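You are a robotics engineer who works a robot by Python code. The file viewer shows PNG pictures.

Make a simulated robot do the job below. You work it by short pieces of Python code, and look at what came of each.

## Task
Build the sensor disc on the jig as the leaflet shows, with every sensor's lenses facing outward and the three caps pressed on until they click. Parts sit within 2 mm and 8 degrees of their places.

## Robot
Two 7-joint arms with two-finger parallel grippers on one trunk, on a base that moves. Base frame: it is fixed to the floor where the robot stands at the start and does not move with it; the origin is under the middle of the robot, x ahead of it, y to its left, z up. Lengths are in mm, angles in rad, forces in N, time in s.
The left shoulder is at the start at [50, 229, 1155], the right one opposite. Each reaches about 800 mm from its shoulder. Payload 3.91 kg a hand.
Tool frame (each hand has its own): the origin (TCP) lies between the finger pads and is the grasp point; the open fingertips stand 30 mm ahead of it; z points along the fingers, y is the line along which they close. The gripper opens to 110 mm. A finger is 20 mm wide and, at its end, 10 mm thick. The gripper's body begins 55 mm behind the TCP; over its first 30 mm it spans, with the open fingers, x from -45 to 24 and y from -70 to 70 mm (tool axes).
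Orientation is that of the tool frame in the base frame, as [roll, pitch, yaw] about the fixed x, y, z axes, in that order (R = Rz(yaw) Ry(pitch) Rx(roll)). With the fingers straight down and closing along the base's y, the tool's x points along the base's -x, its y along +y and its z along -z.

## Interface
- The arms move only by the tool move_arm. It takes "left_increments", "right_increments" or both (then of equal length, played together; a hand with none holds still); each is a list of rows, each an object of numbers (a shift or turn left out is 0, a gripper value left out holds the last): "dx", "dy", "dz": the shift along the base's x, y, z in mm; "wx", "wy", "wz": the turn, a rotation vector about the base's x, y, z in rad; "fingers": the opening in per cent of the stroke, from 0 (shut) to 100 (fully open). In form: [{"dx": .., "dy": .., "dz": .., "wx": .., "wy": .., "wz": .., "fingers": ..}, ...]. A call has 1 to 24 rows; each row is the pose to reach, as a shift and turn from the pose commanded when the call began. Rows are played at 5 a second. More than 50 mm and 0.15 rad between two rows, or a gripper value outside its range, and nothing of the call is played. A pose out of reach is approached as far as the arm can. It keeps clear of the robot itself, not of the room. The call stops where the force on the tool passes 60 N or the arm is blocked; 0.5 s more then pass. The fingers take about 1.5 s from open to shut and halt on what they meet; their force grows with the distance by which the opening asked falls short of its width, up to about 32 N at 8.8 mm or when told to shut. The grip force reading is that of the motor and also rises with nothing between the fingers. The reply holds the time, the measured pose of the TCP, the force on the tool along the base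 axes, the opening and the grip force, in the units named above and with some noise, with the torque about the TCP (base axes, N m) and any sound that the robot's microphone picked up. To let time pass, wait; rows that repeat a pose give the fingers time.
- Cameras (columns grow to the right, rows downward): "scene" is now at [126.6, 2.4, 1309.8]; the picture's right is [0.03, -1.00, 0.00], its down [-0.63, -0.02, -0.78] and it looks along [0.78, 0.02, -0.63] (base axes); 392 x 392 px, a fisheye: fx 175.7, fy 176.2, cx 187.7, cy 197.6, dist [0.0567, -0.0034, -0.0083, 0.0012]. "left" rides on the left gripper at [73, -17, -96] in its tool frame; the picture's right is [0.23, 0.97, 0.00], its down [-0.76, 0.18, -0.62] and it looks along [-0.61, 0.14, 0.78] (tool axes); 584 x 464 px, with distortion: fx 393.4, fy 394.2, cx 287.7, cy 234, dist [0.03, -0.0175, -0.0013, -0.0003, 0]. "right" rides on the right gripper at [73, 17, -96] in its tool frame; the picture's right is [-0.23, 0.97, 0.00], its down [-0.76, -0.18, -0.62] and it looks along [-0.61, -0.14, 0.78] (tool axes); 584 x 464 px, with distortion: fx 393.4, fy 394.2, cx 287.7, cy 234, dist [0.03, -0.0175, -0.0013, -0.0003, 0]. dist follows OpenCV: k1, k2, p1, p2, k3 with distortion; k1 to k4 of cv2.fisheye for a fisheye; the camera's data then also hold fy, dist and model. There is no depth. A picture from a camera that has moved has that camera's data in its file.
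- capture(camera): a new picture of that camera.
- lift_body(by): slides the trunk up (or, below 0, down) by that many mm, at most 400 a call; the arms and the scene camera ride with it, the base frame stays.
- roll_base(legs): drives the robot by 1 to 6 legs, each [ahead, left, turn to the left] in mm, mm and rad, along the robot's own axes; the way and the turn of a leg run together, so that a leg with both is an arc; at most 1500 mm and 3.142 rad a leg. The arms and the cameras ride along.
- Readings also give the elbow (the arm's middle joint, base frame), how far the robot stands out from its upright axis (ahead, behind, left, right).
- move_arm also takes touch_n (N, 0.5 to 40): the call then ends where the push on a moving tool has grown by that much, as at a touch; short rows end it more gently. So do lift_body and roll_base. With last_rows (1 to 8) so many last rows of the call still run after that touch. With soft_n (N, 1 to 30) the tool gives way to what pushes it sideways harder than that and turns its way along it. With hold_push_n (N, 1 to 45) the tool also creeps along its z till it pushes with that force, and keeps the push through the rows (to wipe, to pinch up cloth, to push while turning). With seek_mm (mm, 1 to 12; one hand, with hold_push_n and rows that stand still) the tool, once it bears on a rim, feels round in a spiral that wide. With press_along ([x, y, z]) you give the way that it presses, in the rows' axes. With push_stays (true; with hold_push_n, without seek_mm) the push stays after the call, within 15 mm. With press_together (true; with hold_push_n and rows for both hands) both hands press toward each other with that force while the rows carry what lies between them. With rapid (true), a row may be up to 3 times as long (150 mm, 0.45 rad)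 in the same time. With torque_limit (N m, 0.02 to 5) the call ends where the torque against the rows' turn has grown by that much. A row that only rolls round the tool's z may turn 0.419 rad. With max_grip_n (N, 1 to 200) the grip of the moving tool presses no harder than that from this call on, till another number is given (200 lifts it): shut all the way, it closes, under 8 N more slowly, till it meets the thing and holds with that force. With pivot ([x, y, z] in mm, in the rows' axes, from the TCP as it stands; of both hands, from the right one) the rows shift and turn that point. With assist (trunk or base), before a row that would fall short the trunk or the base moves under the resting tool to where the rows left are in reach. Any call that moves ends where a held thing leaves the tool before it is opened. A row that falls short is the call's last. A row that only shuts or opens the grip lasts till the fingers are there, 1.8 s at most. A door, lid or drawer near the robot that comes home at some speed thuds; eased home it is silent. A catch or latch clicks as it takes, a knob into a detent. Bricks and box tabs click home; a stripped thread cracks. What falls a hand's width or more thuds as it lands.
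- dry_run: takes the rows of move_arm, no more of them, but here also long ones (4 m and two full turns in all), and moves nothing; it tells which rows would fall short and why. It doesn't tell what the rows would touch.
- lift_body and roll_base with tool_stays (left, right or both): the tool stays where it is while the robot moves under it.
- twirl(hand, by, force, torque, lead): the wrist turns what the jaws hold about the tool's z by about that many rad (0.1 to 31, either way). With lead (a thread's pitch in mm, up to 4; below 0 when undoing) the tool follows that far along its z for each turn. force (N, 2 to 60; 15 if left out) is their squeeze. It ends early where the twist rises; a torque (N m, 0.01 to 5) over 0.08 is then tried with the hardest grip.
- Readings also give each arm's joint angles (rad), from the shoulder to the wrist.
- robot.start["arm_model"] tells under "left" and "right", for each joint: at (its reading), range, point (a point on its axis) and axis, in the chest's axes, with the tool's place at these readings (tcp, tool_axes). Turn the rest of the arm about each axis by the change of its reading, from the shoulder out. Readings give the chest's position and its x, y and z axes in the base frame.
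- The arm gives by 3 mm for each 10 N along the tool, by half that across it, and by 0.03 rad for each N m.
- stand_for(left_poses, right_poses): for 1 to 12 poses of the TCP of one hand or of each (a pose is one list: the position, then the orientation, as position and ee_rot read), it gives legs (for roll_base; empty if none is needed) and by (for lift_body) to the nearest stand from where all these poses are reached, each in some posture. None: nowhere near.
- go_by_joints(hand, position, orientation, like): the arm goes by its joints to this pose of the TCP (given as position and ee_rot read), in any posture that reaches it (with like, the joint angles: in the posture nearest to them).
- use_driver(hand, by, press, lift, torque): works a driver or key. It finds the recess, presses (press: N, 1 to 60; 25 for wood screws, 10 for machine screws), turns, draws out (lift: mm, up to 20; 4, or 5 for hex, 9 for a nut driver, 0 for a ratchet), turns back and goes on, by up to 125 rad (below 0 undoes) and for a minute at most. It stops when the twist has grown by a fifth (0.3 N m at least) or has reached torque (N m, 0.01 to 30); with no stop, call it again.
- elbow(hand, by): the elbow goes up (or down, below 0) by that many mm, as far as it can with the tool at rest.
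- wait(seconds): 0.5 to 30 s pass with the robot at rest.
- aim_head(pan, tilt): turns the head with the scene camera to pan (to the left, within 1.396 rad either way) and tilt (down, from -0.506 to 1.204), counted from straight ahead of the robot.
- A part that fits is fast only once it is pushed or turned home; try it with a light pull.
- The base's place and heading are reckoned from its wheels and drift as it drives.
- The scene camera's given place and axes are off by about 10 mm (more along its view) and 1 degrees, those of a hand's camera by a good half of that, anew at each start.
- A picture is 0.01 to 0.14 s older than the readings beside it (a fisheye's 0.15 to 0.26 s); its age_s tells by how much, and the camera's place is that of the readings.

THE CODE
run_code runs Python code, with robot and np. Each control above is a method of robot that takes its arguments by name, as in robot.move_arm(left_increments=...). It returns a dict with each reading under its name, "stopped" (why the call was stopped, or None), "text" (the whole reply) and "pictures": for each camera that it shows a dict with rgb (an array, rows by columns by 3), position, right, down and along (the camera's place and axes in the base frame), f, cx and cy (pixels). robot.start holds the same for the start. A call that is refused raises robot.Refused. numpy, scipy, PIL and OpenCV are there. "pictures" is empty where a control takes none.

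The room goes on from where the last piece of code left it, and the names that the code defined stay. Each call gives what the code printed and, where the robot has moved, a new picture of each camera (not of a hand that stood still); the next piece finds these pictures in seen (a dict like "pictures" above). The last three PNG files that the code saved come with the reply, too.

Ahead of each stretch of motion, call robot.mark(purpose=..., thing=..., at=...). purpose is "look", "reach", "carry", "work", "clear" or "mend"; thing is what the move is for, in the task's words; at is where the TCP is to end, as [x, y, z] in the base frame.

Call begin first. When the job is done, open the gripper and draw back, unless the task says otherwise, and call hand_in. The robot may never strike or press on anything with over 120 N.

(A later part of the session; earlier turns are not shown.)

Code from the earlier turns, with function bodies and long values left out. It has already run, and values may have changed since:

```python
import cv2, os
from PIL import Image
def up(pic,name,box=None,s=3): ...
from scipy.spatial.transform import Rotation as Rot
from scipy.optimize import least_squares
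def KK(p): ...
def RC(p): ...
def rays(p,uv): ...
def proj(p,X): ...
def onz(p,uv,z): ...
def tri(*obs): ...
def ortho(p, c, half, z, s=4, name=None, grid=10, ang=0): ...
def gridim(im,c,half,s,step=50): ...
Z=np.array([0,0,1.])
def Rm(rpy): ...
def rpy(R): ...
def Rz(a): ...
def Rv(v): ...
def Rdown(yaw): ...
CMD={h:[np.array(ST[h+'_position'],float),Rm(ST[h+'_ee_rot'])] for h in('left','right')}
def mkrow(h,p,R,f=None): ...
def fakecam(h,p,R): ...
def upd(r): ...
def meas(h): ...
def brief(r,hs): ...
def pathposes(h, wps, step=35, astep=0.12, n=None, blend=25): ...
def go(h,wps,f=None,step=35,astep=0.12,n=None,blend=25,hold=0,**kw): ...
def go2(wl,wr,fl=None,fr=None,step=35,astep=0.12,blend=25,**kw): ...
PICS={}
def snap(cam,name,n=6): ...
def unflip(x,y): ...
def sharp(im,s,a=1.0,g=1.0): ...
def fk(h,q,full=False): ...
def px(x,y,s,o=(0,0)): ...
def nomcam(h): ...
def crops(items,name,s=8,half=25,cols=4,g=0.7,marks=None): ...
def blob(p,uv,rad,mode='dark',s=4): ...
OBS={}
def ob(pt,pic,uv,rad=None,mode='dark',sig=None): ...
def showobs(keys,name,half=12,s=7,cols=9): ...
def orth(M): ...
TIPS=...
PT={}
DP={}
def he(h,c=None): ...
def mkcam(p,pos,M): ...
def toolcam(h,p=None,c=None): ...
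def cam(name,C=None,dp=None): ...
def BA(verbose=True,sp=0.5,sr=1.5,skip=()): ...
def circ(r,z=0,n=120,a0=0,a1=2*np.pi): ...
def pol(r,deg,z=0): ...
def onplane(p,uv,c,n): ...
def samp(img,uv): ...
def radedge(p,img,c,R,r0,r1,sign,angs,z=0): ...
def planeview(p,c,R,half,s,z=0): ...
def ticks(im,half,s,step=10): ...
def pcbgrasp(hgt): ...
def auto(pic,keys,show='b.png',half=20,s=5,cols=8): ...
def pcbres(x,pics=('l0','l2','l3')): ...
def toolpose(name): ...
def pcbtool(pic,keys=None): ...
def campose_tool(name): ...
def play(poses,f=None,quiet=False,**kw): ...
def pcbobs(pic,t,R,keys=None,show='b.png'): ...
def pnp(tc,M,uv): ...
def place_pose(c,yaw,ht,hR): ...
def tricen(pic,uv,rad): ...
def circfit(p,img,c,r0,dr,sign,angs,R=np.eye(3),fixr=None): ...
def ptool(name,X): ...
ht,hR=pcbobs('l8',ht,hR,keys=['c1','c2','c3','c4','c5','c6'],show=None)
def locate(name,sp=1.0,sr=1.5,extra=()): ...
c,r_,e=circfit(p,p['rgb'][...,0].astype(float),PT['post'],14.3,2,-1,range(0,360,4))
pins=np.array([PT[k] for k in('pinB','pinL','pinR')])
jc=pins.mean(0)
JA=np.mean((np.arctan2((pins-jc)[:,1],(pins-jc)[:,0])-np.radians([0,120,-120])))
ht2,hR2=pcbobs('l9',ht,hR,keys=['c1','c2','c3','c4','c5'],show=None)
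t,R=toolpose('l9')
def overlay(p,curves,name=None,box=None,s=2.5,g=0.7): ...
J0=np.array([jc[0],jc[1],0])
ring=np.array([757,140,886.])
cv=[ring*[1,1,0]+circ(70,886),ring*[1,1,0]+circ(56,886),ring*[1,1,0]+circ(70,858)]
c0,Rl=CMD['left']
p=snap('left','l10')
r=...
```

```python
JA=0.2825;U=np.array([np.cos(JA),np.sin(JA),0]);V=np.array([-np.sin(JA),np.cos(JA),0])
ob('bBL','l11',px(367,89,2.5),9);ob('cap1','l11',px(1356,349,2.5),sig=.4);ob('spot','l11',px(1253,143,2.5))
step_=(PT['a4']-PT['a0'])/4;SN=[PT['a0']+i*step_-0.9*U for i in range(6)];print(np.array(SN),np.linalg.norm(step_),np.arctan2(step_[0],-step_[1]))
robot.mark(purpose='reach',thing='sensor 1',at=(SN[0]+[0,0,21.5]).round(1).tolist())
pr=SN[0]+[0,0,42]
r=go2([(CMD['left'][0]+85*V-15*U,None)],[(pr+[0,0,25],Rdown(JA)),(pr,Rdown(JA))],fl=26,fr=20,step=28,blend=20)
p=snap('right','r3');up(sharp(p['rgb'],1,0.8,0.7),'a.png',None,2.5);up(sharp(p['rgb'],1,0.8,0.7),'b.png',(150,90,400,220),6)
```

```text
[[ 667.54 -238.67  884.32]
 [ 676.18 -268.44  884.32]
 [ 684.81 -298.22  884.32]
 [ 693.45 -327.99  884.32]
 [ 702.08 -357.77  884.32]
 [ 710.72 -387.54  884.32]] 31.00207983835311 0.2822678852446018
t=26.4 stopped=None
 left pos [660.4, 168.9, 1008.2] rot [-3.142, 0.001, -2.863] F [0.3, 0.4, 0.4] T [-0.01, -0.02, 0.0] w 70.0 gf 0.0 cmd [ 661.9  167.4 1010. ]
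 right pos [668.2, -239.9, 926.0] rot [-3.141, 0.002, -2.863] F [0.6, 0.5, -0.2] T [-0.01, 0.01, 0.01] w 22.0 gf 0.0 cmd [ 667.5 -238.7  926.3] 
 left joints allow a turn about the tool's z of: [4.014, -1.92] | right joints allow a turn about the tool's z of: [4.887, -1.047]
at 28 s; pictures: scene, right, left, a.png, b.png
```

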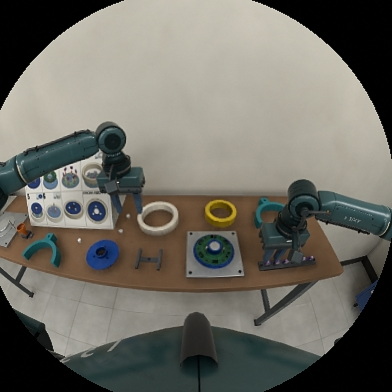

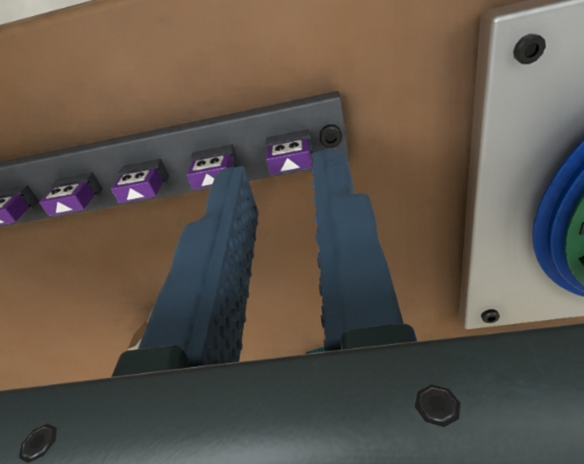

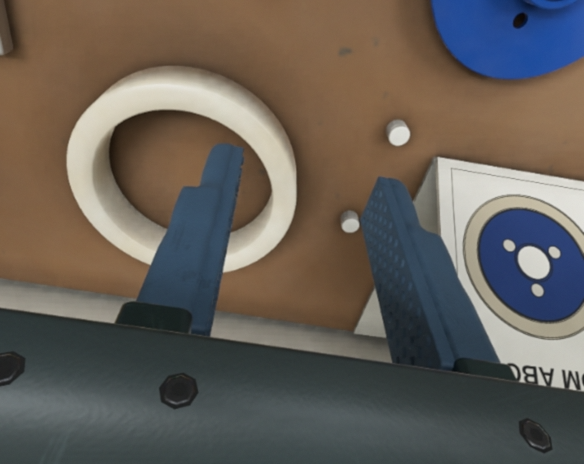

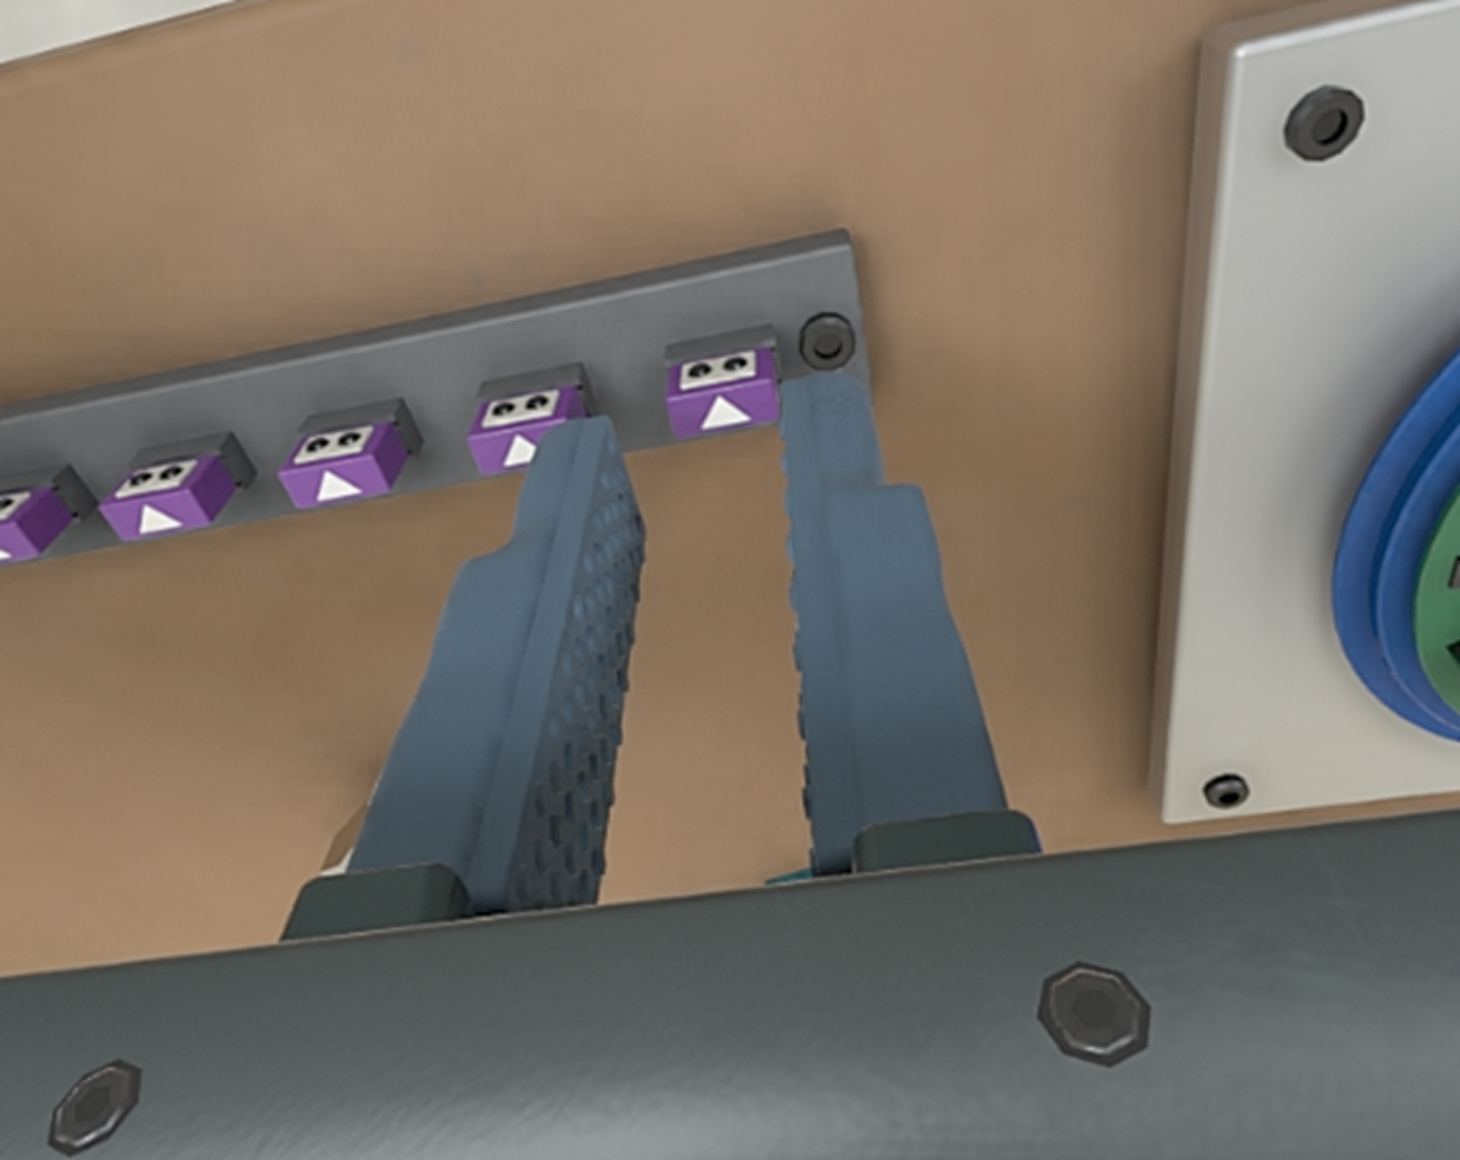

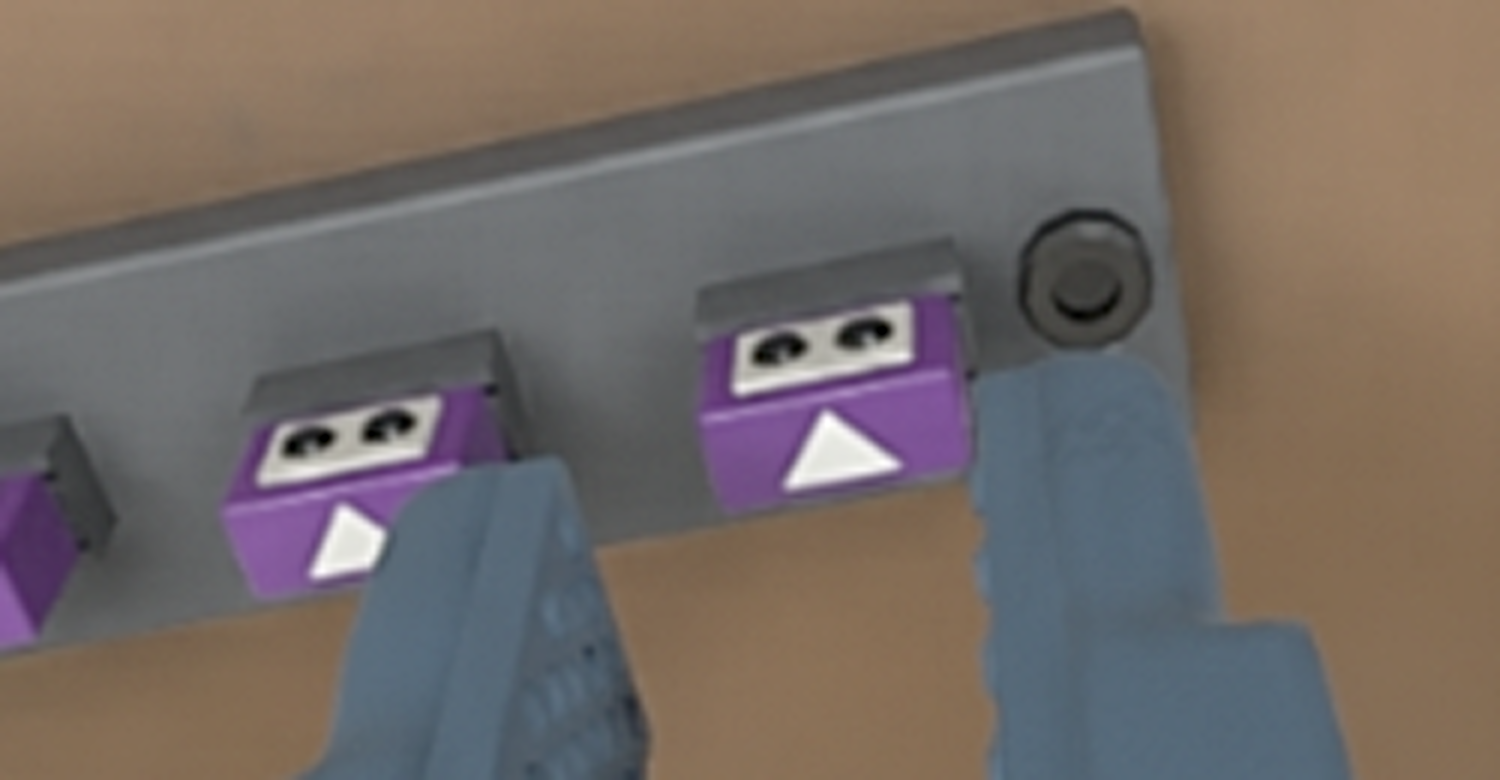

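```python
ob('bFR','r3',px(1324,122,2.5),15);ob('bBR','r3',px(1226,790,2.5),8);ob('bS1','r3',px(1086,278,6,(150,90)),sig=.3)
for i,a in((0,(727,416)),(2,(338,488)),(3,(158,521))): ob('a%d'%i,'r3',tricen('r3',px(*a,2.5),7),sig=.3)
TIPS+=[('right',1,-11,px(562,456,6,(150,90))),('right',-1,-11,px(653,735,6,(150,90))),('right',1,11,px(974,376,6,(150,90)))]
BA(sp=0.9,verbose=False)
for k in('bFL','bFR','bBL','bBR','post','pinB','pinL','pinR','bS1','a0','a1','a2','a3','a4'): print(k,PT[k])
p=cam('r3');print(DP['r3'],toolpose('r3')[0],CMD['right'][0])
B=np.array([U,V,Z]);a0=PT['a0']
f6=lambda L:[px(*a,6,(150,90)) for a in L]
top=(onz(p,f6([(698,418),(961,364),(724,510),(972,470),(826,408),(781,492),(905,467)]),a0[2]-0.1)-a0)@B.T;print(top)
uf=top[:2,0].mean()
print((onplane(p,f6([(712,338),(950,294)]),a0+uf*U,U)-a0)@B.T)
print((onplane(p,f6([(779,350),(864,334),(738,335),(910,302),(913,362),(733,396),(698,287),(953,238)]),a0+(uf-0.3)*U,U)-a0)@B.T)
p2=cam('r3');print((onplane(p,f6([(484,388),(463,465),(507,456)]),a0+(-31+top[1,1])*V,V)-a0)@B.T)
print((onplane(p,[px(219,454,2.5),px(191,487,2.5),px(238,488,2.5),px(211,526,2.5)],a0+(-93+top[1,1])*V,V)-a0)@B.T)
print((onplane(p,[px(233,432,2.5),px(256,469,2.5)],a0+(-93+top[1,1]+1)*V,V)-a0)@B.T)
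# PCB socket shape
t5,R5=pcbobs('l5',ht,hR,show=None);tc=toolcam('left',PICS['l5'])
def rect(c,a,b,z,n=14):
    q=np.array([[-a,-b],[a,-b],[a,b],[-a,b],[-a,-b]]);o=np.vstack([np.linspace(q[i],q[i+1],n,endpoint=False) for i in range(4)]);return np.c_[o+c,np.full(len(o),z)]
cv=[np.vstack([rect([44,0],4,8.5,z)@Rz(k*np.pi/3).T for k in range(6)])@R5.T+t5 for z in(0,5.5)]
overlay(tc,cv,'a.png',(150,40,470,300),5)
```

```text
chi2 1150.3253985834801 dof 221
left [ -4.58  -3.14   4.05  -1.8  -10.87  -3.37] +- [0.26 0.41 0.54 1.9  1.6  1.16]
right [  1.89  -1.93   9.34   7.16  -1.37 -22.45] +- [0.22 0.41 0.54 2.02 1.47 1.27]
scene [ -1.75  -5.46  -9.62 -13.41  -8.75  -1.9 ] +- [3.95 4.28 2.28 6.92 6.1  4.42]
base [-4.2   3.   -6.01] +- [1.01 1.31 1.81]
tool [  9.69  29.77   0.6   23.51  24.86 -64.41] +- [0.08 0.49 0.13 0.43 0.24 0.6 ]
bFL [588.14 -31.79 872.18]
bFR [ 626.38 -162.68  872.2 ]
bBL [719.06   6.35 872.13]
bBR [ 757.12 -124.48  872.13]
post [672.89 -78.03 903.34]
pinB [699.51 -70.37 916.16]
pinL [653.57 -59.11 916.22]
pinR [ 666.81 -104.53  916.18]
bS1 [ 662.76 -222.94  868.08]
a0 [ 668.22 -238.66  884.01]
a1 [ 676.95 -268.48  883.99]
a2 [ 685.65 -298.36  883.99]
a3 [ 694.35 -328.14  883.97]
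a4 [ 703.02 -357.99  883.98]
[ 0.44 -0.43  0.36 -0.52 -0.13  0.06] [ 668.64 -240.33  926.36] [ 667.54 -238.67  926.32]
[[-4.16 -7.79 -0.1 ]
 [-4.36  8.51 -0.1 ]
 [ 2.33 -7.78 -0.1 ]
 [ 2.77  7.9  -0.1 ]
 [-3.21 -0.02 -0.1 ]
 [ 1.83 -4.   -0.1 ]
 [ 1.71  3.89 -0.1 ]]
[[ -4.26  -7.48 -10.66]
 [ -4.26   8.07 -10.2 ]]
[[ -4.56  -2.84  -6.38]
 [ -4.56   2.6   -6.28]
 [ -4.56  -5.63  -9.69]
 [ -4.56   5.55  -9.54]
 [ -4.56   5.64  -1.18]
 [ -4.56  -5.56  -1.3 ]
 [ -4.56  -8.79 -18.24]
 [ -4.56   8.52 -17.85]]
[[ -4.63 -22.49  -9.09]
 [ -4.58 -22.49   1.  ]
 [  0.36 -22.49  -9.06]]
[[ -4.09 -84.49 -10.8 ]
 [ -4.27 -84.49  -0.47]
 [  2.35 -84.49 -10.34]
 [  2.5  -84.49   0.65]]
[[ -5.24 -83.49 -15.74]
 [  2.26 -83.49 -15.95]]
pnp rms 0.24 t [-0.37 -0.4  26.99] n [-0.002, -0.004, -1.0] yaw 134.88
at 28 s; pictures: a.png
```

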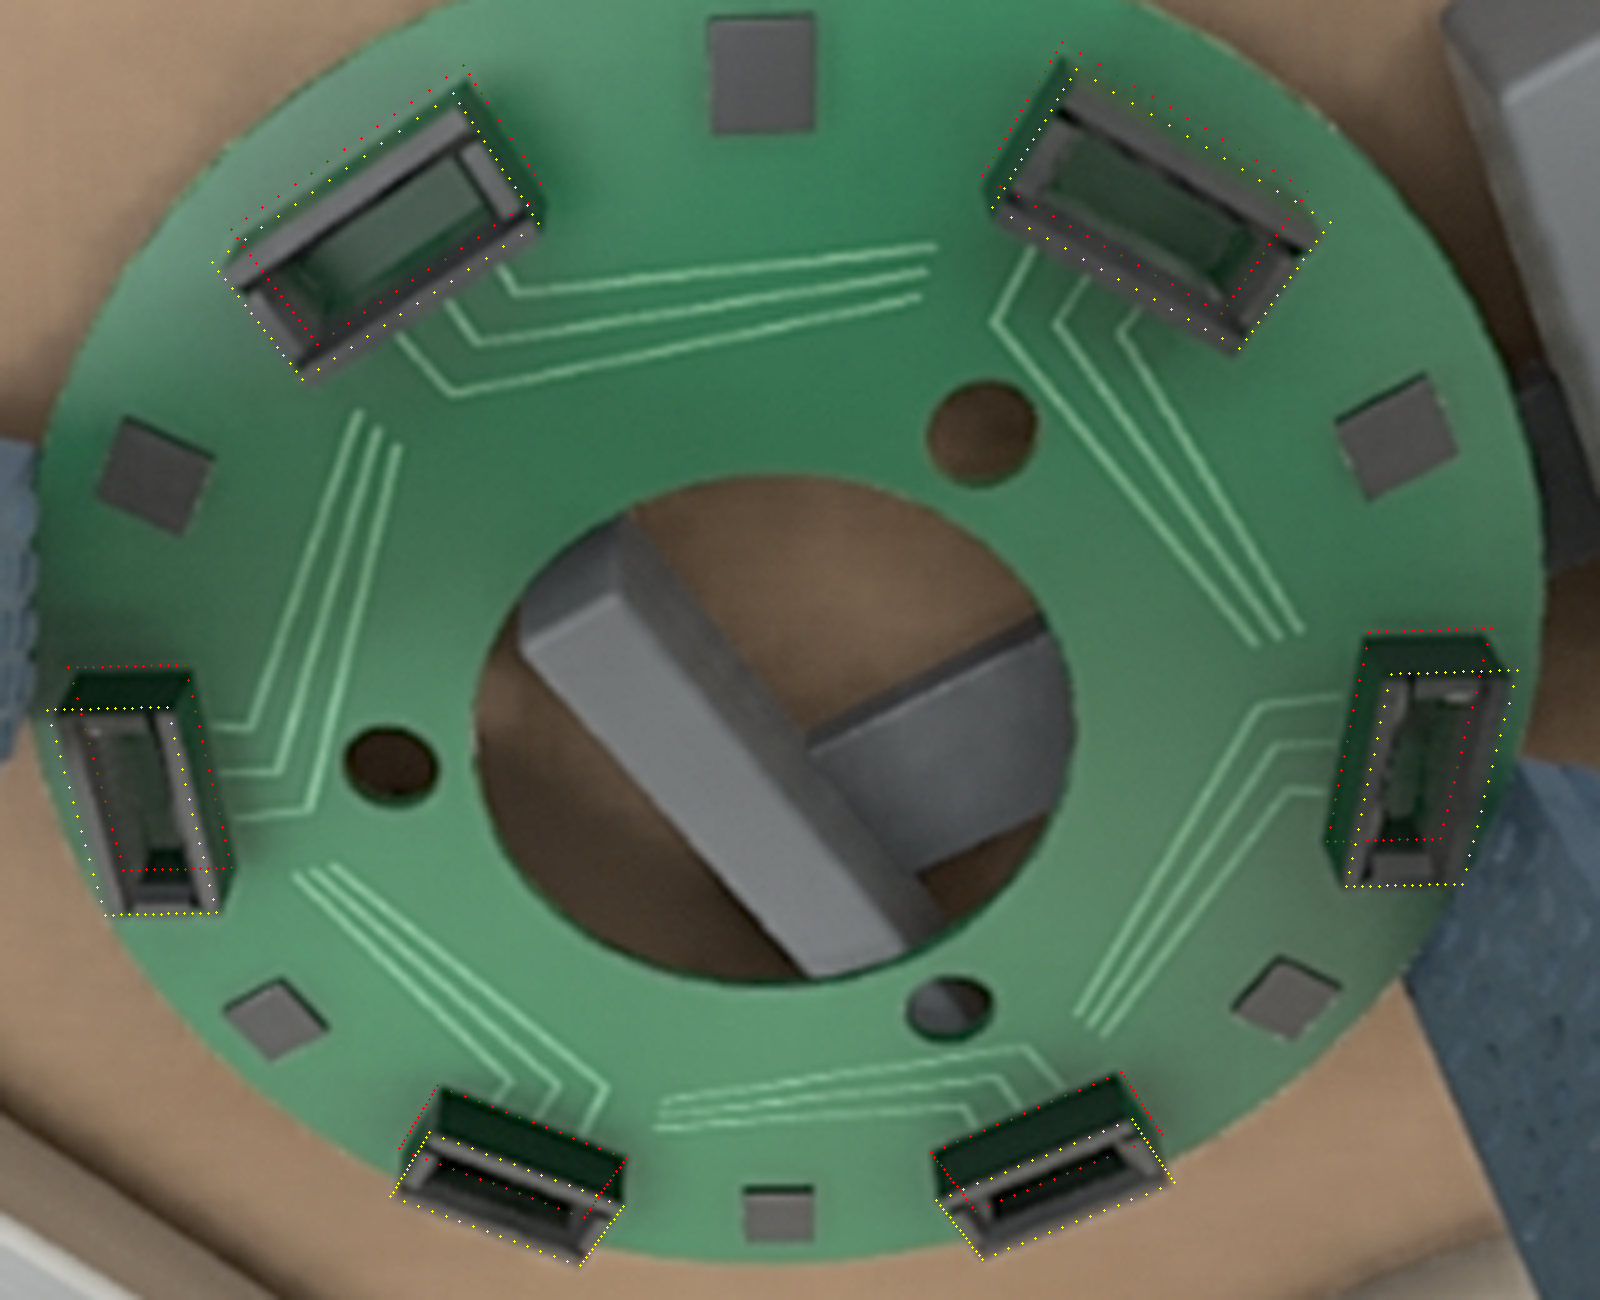

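```python
OBS[('cap2','l11')]=OBS.pop(('cap1','l11'))
BA(sp=0.9,verbose=True)
t5,R5=pcbobs('l5',ht,hR,show=None);tc=toolcam('left',PICS['l5'])
f5=lambda a:px(*a,5,(150,40))
# socket corners: (socket angle, radial sign, tangential sign, top?, px)
SC=[(180,1,1,1,(222,272)),(180,1,-1,1,(457,106)),(180,-1,1,1,(309,386)),(180,-1,-1,1,(542,231)),(120,1,-1,1,(1321,237)),(120,-1,-1,1,(1238,355)),(120,1,1,1,(1074,80)),(120,-1,1,1,(993,215)),
(60,-1,1,0,(1364,636)),(60,1,1,0,(1486,635)),(60,1,1,1,(1511,674)),(60,-1,-1,1,(1343,886)),(60,1,-1,1,(1461,886)),(240,1,-1,0,(76,674)),(240,-1,-1,0,(192,673)),(240,1,-1,1,(55,712)),(240,-1,1,1,(220,915)),(240,1,1,1,(112,917)),
(300,-1,-1,0,(441,1087)),(300,-1,1,0,(627,1158)),(300,1,-1,1,(395,1194)),(300,1,1,1,(580,1263)),(0,-1,-1,0,(932,1153)),(0,-1,1,0,(1117,1072)),(0,1,-1,1,(980,1259)),(0,1,1,1,(1171,1181))]
def sres(x): return (proj(tc,np.array([Rz(np.radians(a))@[x[0]+sr*x[1],st*x[2],tp*x[3]] for a,sr,st,tp,_ in SC])@R5.T+t5)-[f5(s[4]) for s in SC]).ravel()
s=least_squares(sres,[44,4,8.5,5.5]);print(s.x,np.abs(s.fun).max());SOCK=s.x
cv=[np.vstack([rect([SOCK[0],0],a,b,z)@Rz(k*np.pi/3).T for k in range(6)])@R5.T+t5 for a,b,z in((SOCK[1],SOCK[2],SOCK[3]),(2.2,6.6,4.0))]
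overlay(tc,cv,'a.png',(180,45,430,125),6.5)
```

```text
chi2 96.70095002929015 dof 221
left [-4.77 -3.68  4.3  -5.23 -9.86 -1.66] +- [0.25 0.4  0.54 1.86 1.59 1.14]
right [  2.2   -2.32   9.58   4.97  -3.59 -21.17] +- [0.22 0.41 0.54 2.01 1.47 1.26]
scene [-1.04 -3.35 -4.48 -7.75 -3.64 12.79] +- [3.51 4.11 2.05 6.62 5.4  3.92]
base [-6.18  3.52 -1.9 ] +- [1.   1.3  1.77]
tool [  9.69  29.86   0.54  23.2   25.1  -63.86] +- [0.08 0.49 0.13 0.42 0.24 0.6 ]
l0 [-0.05  0.99 -0.14  0.78  0.34  0.44] rms 0.24 []
l11 [ 0.04 -0.37  0.83  0.16  0.07 -0.45] rms 0.07 []
l2 [-0.01 -0.35  1.67 -0.34 -0.73  0.54] rms 0.20 []
l3 [ 0.41 -1.23 -0.41 -0.55 -0.1   0.62] rms 0.16 []
l4 [ 0.44  0.5   0.17  0.06 -0.24 -0.4 ] rms 0.11 []
l6 [-0.76 -0.18 -0.89  0.1   0.46 -0.17] rms 0.06 []
l7 [ 0.11 -0.93 -0.55  0.19 -0.28  0.17] rms 0.11 []
l8 [-0.27  1.76 -0.12 -0.57 -0.99  0.22] rms 0.26 []
l9 [-0.61  0.8  -0.59  0.25  1.22 -0.47] rms 0.19 []
leaf [-0.15 -0.73 -0.44 -0.48  0.45 -0.62] rms 0.11 []
r0 [ 0.16 -0.02  0.2  -0.48 -0.04  0.06] rms 0.21 []
r1 [ 0.4   0.36  0.08  0.88 -0.07 -0.88] rms 0.30 []
r2 [ 0.12 -0.54 -0.63 -0.22 -0.16  0.24] rms 0.07 []
r3 [ 0.21 -0.1   0.78 -0.34  0.1   0.08] rms 0.03 []
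s1 [-0.1  -0.17 -0.1  -0.2   0.3  -0.23] rms 0.13 []
s2 [ 0.05  0.2   0.13  0.35 -0.15  0.19] rms 0.15 []
h1 [583.02  39.94 867.6 ] +- [0.58 0.38 0.96]
h2 [570.32  84.91 866.29] +- [0.64 0.41 1.1 ]
h3 [614.7   73.43 873.49] +- [0.81 0.39 1.02]
c1 [558.55  33.93 864.65] +- [0.52 0.39 0.98]
c2 [546.36  77.14 862.99] +- [0.54 0.41 1.12]
c3 [577.14 109.46 868.62] +- [0.73 0.5  1.16]
c4 [619.96  98.38 875.84] +- [0.78 0.44 0.98]
c5 [632.22  55.18 877.11] +- [0.72 0.38 0.92]
c6 [601.33  22.98 871.7 ] +- [0.6  0.38 0.93]
bFL [588.49 -31.71 872.59] +- [0.47 0.38 0.77]
bBL [719.01   6.1  872.59] +- [0.52 0.37 0.75]
cap1 [731.16 251.42 869.32] +- [1.2  1.05 1.09]
cap2 [658.93 237.68 869.32] +- [0.72 0.87 1.06]
spot [636.89 183.86 858.83] +- [0.67 0.84 1.28]
leaf [660.2  270.8  863.43] +- [1.49 1.35 1.64]
railF [555.17 119.05 869.46] +- [0.87 0.71 1.68]
railB [619.82 137.69 869.53] +- [1.42 0.87 1.68]
bBR [ 757.04 -124.52  872.6 ] +- [0.6  0.37 0.76]
bFR [ 626.4  -162.4   872.55] +- [0.44 0.37 0.75]
cap3 [566.78 362.7  869.32] +- [1.32 1.49 1.09]
post [672.68 -78.09 903.78] +- [0.47 0.32 0.77]
pinB [699.23 -70.49 916.56] +- [0.55 0.33 0.77]
pinL [653.36 -59.23 916.62] +- [0.45 0.32 0.78]
pinR [ 666.54 -104.47  916.58] +- [0.48 0.35 0.77]
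bS1 [ 662.62 -222.61  868.44] +- [0.49 0.42 0.86]
bS2 [ 715.01 -403.23  868.43] +- [0.82 0.81 0.9 ]
a0 [ 667.99 -238.32  884.38] +- [0.5  0.43 0.88]
a1 [ 676.64 -268.12  884.37] +- [0.53 0.47 0.89]
a2 [ 685.29 -297.96  884.37] +- [0.56 0.5  0.88]
a3 [ 693.93 -327.74  884.36] +- [0.59 0.56 0.88]
a4 [ 702.55 -357.56  884.36] +- [0.65 0.63 0.89]
pnp rms 0.24 t [-0.51 -0.39 27.26] n [0.001, -0.006, -1.0] yaw 134.92
[43.57  3.88  8.33  5.87] 1.2450836642300942
at 28 s; pictures: a.png
```

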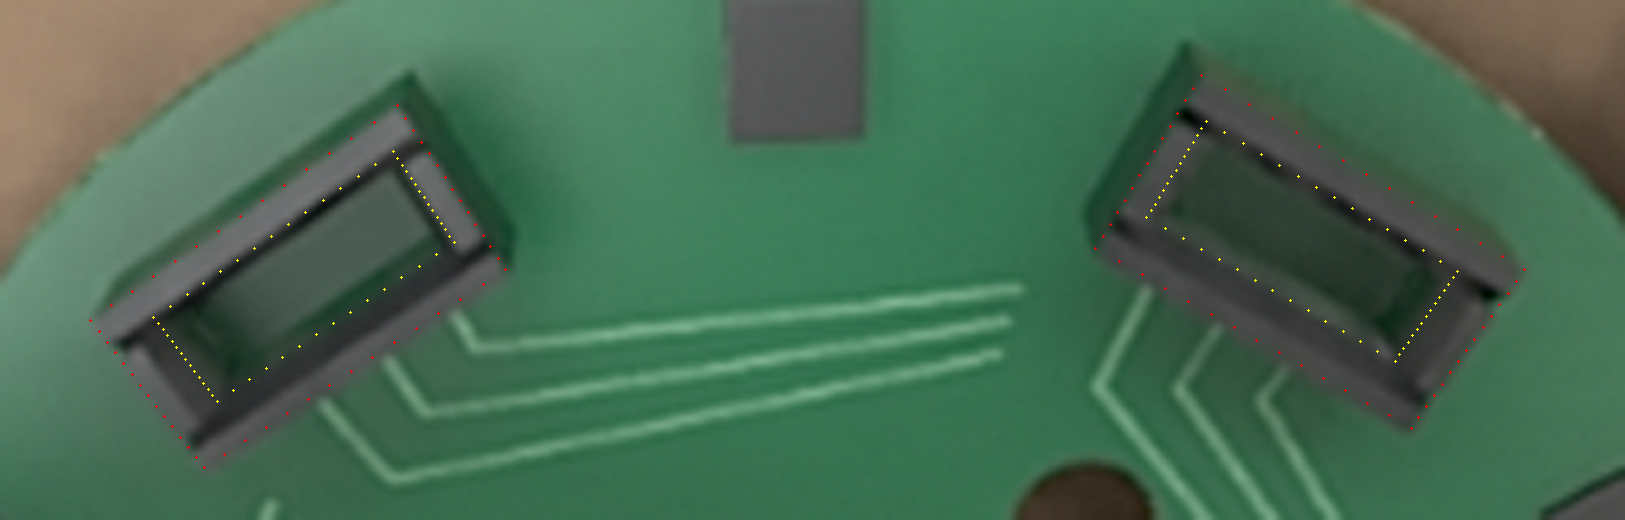

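```python
step_=(PT['a4']-PT['a0'])/4;PT['a5']=PT['a0']+5*step_;SN=[PT['a%d'%i]-0.85*U-[0,0,0.1] for i in range(6)]
t,R=toolpose('r3');tg=SN[0]+[0,0,22];print(tg-t,Rot.from_matrix(Rdown(JA)@R.T).as_rotvec()*1000)
g=CMD['right'][0]+tg-t;Rr=CMD['right'][1]
r=go('right',[(g+[0,0,13],Rr),(g,Rr)],step=7,blend=3,touch_n=5)
p=snap('right','r4')
tc=toolcam('right');print('expect arrow',proj(tc,[(-0.85,0,21.9)]))
def arrows(pic,idx):
    c=cam(pic)
    for i in idx:
        uv=proj(c,PT['a%d'%i])[0]
        if 14<uv[0]<570 and 14<uv[1]<330: ob('a%d'%i,pic,tricen(pic,uv,7),sig=.3)
arrows('r4',[0,2,3]);auto('r4',['bFR'],show=None);locate('r4');print('sensor in tool',ptool('r4',SN[0]))
up(sharp(p['rgb'],1,0.8,0.7),'a.png',(150,120,400,250),6)
```

```text
[ -1.24   1.44 -20.5 ] [0.36 1.98 3.83]
t=29.7 stopped=None
 right pos [666.8, -238.9, 905.3] rot [-3.141, 0.002, -2.863] F [0.8, 1.0, 0.2] T [0.02, -0.03, -0.02] w 22.0 gf 0.0 cmd [ 666.3 -237.2  905.8] 
 right joints allow a turn about the tool's z of: [4.887, -1.047]
expect arrow [[283.62 198.9 ]]
[('bFR', [555.7, 71.3], [-1.3, -2.5])]
r4 dp [ 0.58  0.61  0.18 -0.19 -0.12 -0.12] res {'a0': [0.1, 0.0], 'a2': [0.0, -0.0], 'a3': [-0.0, 0.0], 'bFR': [-0.0, 0.0]}
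sensor in tool [ 0.32 -0.18 21.2 ]
at 30 s; pictures: scene, right, left, a.png
```

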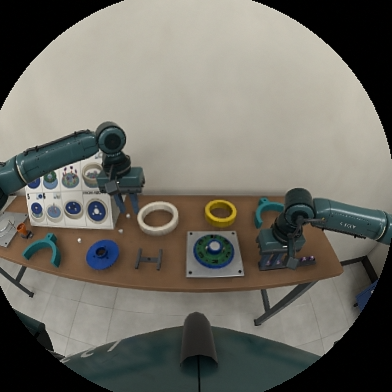

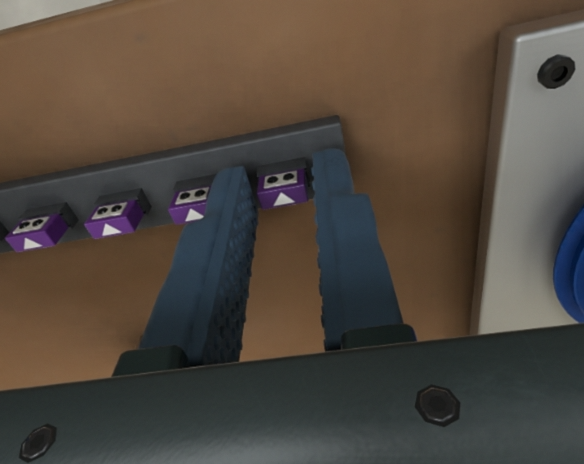

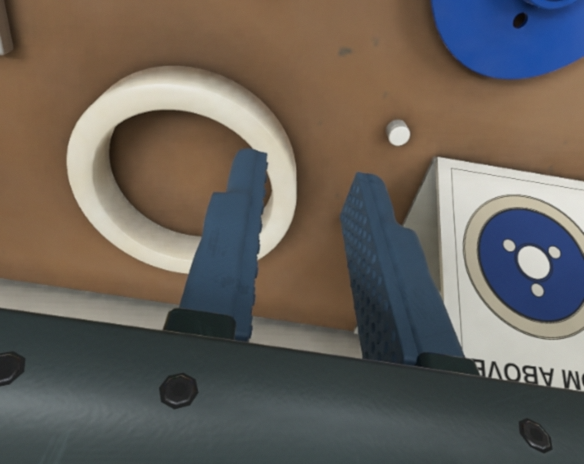

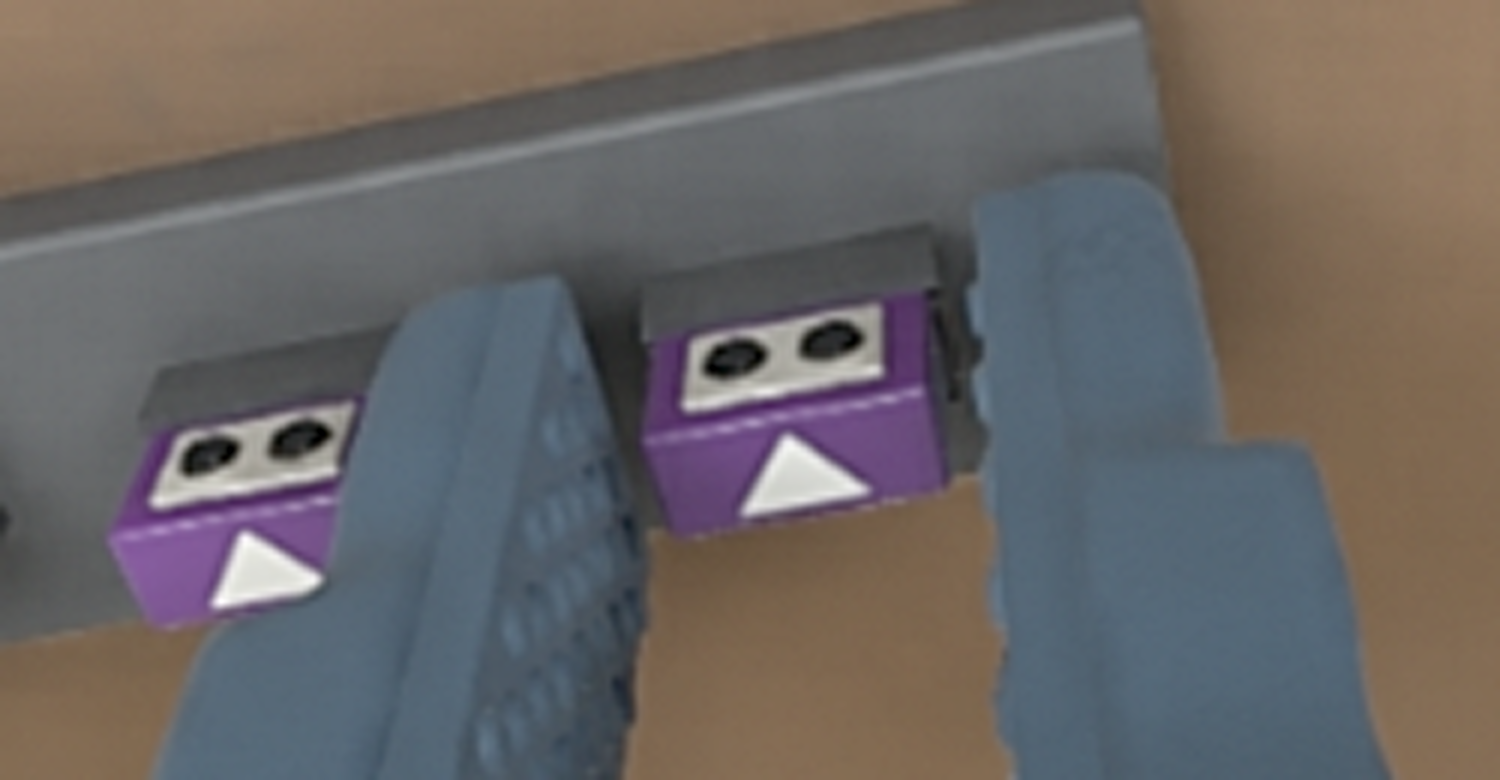

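```python
PC=np.array([672.3,-77.9,889.3]);PYAW=JA
def sockpos(k,z=0): return PC+Rz(PYAW)@pol(43.55,k,z)
c0,Rr=CMD['right']
r=play({'right':[(c0,Rr)]*2},{'right':0},max_grip_n=26)
p=snap('right','r5')
tg=sockpos(180,5.9+4+16.5+21.2)+(c0-toolpose('r4')[0])
robot.mark(purpose='carry',thing='sensor 1',at=sockpos(180,5.9+11+21.2).round(1).tolist())
if 11<r['right_grip_width']<17:
    r=go('right',[(c0+[0,0,10],Rr)],step=6,touch_n=15)
    if not r['stopped']:
        r=go('right',[(c0+[0,0,42],Rr),(tg+[0,0,12],Rr),(tg,Rr)],step=22,blend=18)
        p=snap('right','r6')
        up(sharp(p['rgb'],1,0.8,0.7),'a.png',None,2.5)
        Image.fromarray(np.hstack([overlay(n,[],None,(235,125,335,225),8) for n in('r5','r6')])).save('b.png')
```

```text
t=30.4 stopped=None
 right pos [666.8, -238.9, 905.2] rot [-3.141, 0.002, -2.863] F [0.6, 0.4, -0.6] T [0.03, 0.01, 0.02] w 15.1 gf 21.7 cmd [ 666.3 -237.2  905.8] 
 left_mean force: [-0.02, -0.08, 0.17] | right_mean force: [-0.28, -0.02, -0.17] | right joints allow a turn about the tool's z of: [4.887, -1.047]
t=31.3 stopped=None
 right pos [667.3, -237.6, 915.7] rot [-3.141, 0.002, -2.863] F [-0.9, 0.1, 0.1] T [0.01, 0.02, 0.01] w 15.1 gf 21.8 cmd [ 666.3 -237.2  915.8] 
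 right joints allow a turn about the tool's z of: [4.887, -1.047]
t=34.2 stopped=None
 right pos [631.2, -90.2, 937.8] rot [-3.141, 0.002, -2.863] F [-0.7, -0.2, 1.1] T [0.04, 0.01, -0.03] w 15.1 gf 21.9 cmd [629.4 -89.  937.2] 
 right joints allow a turn about the tool's z of: [4.712, -1.222]
at 34 s; pictures: scene, right, a.png, b.png
```

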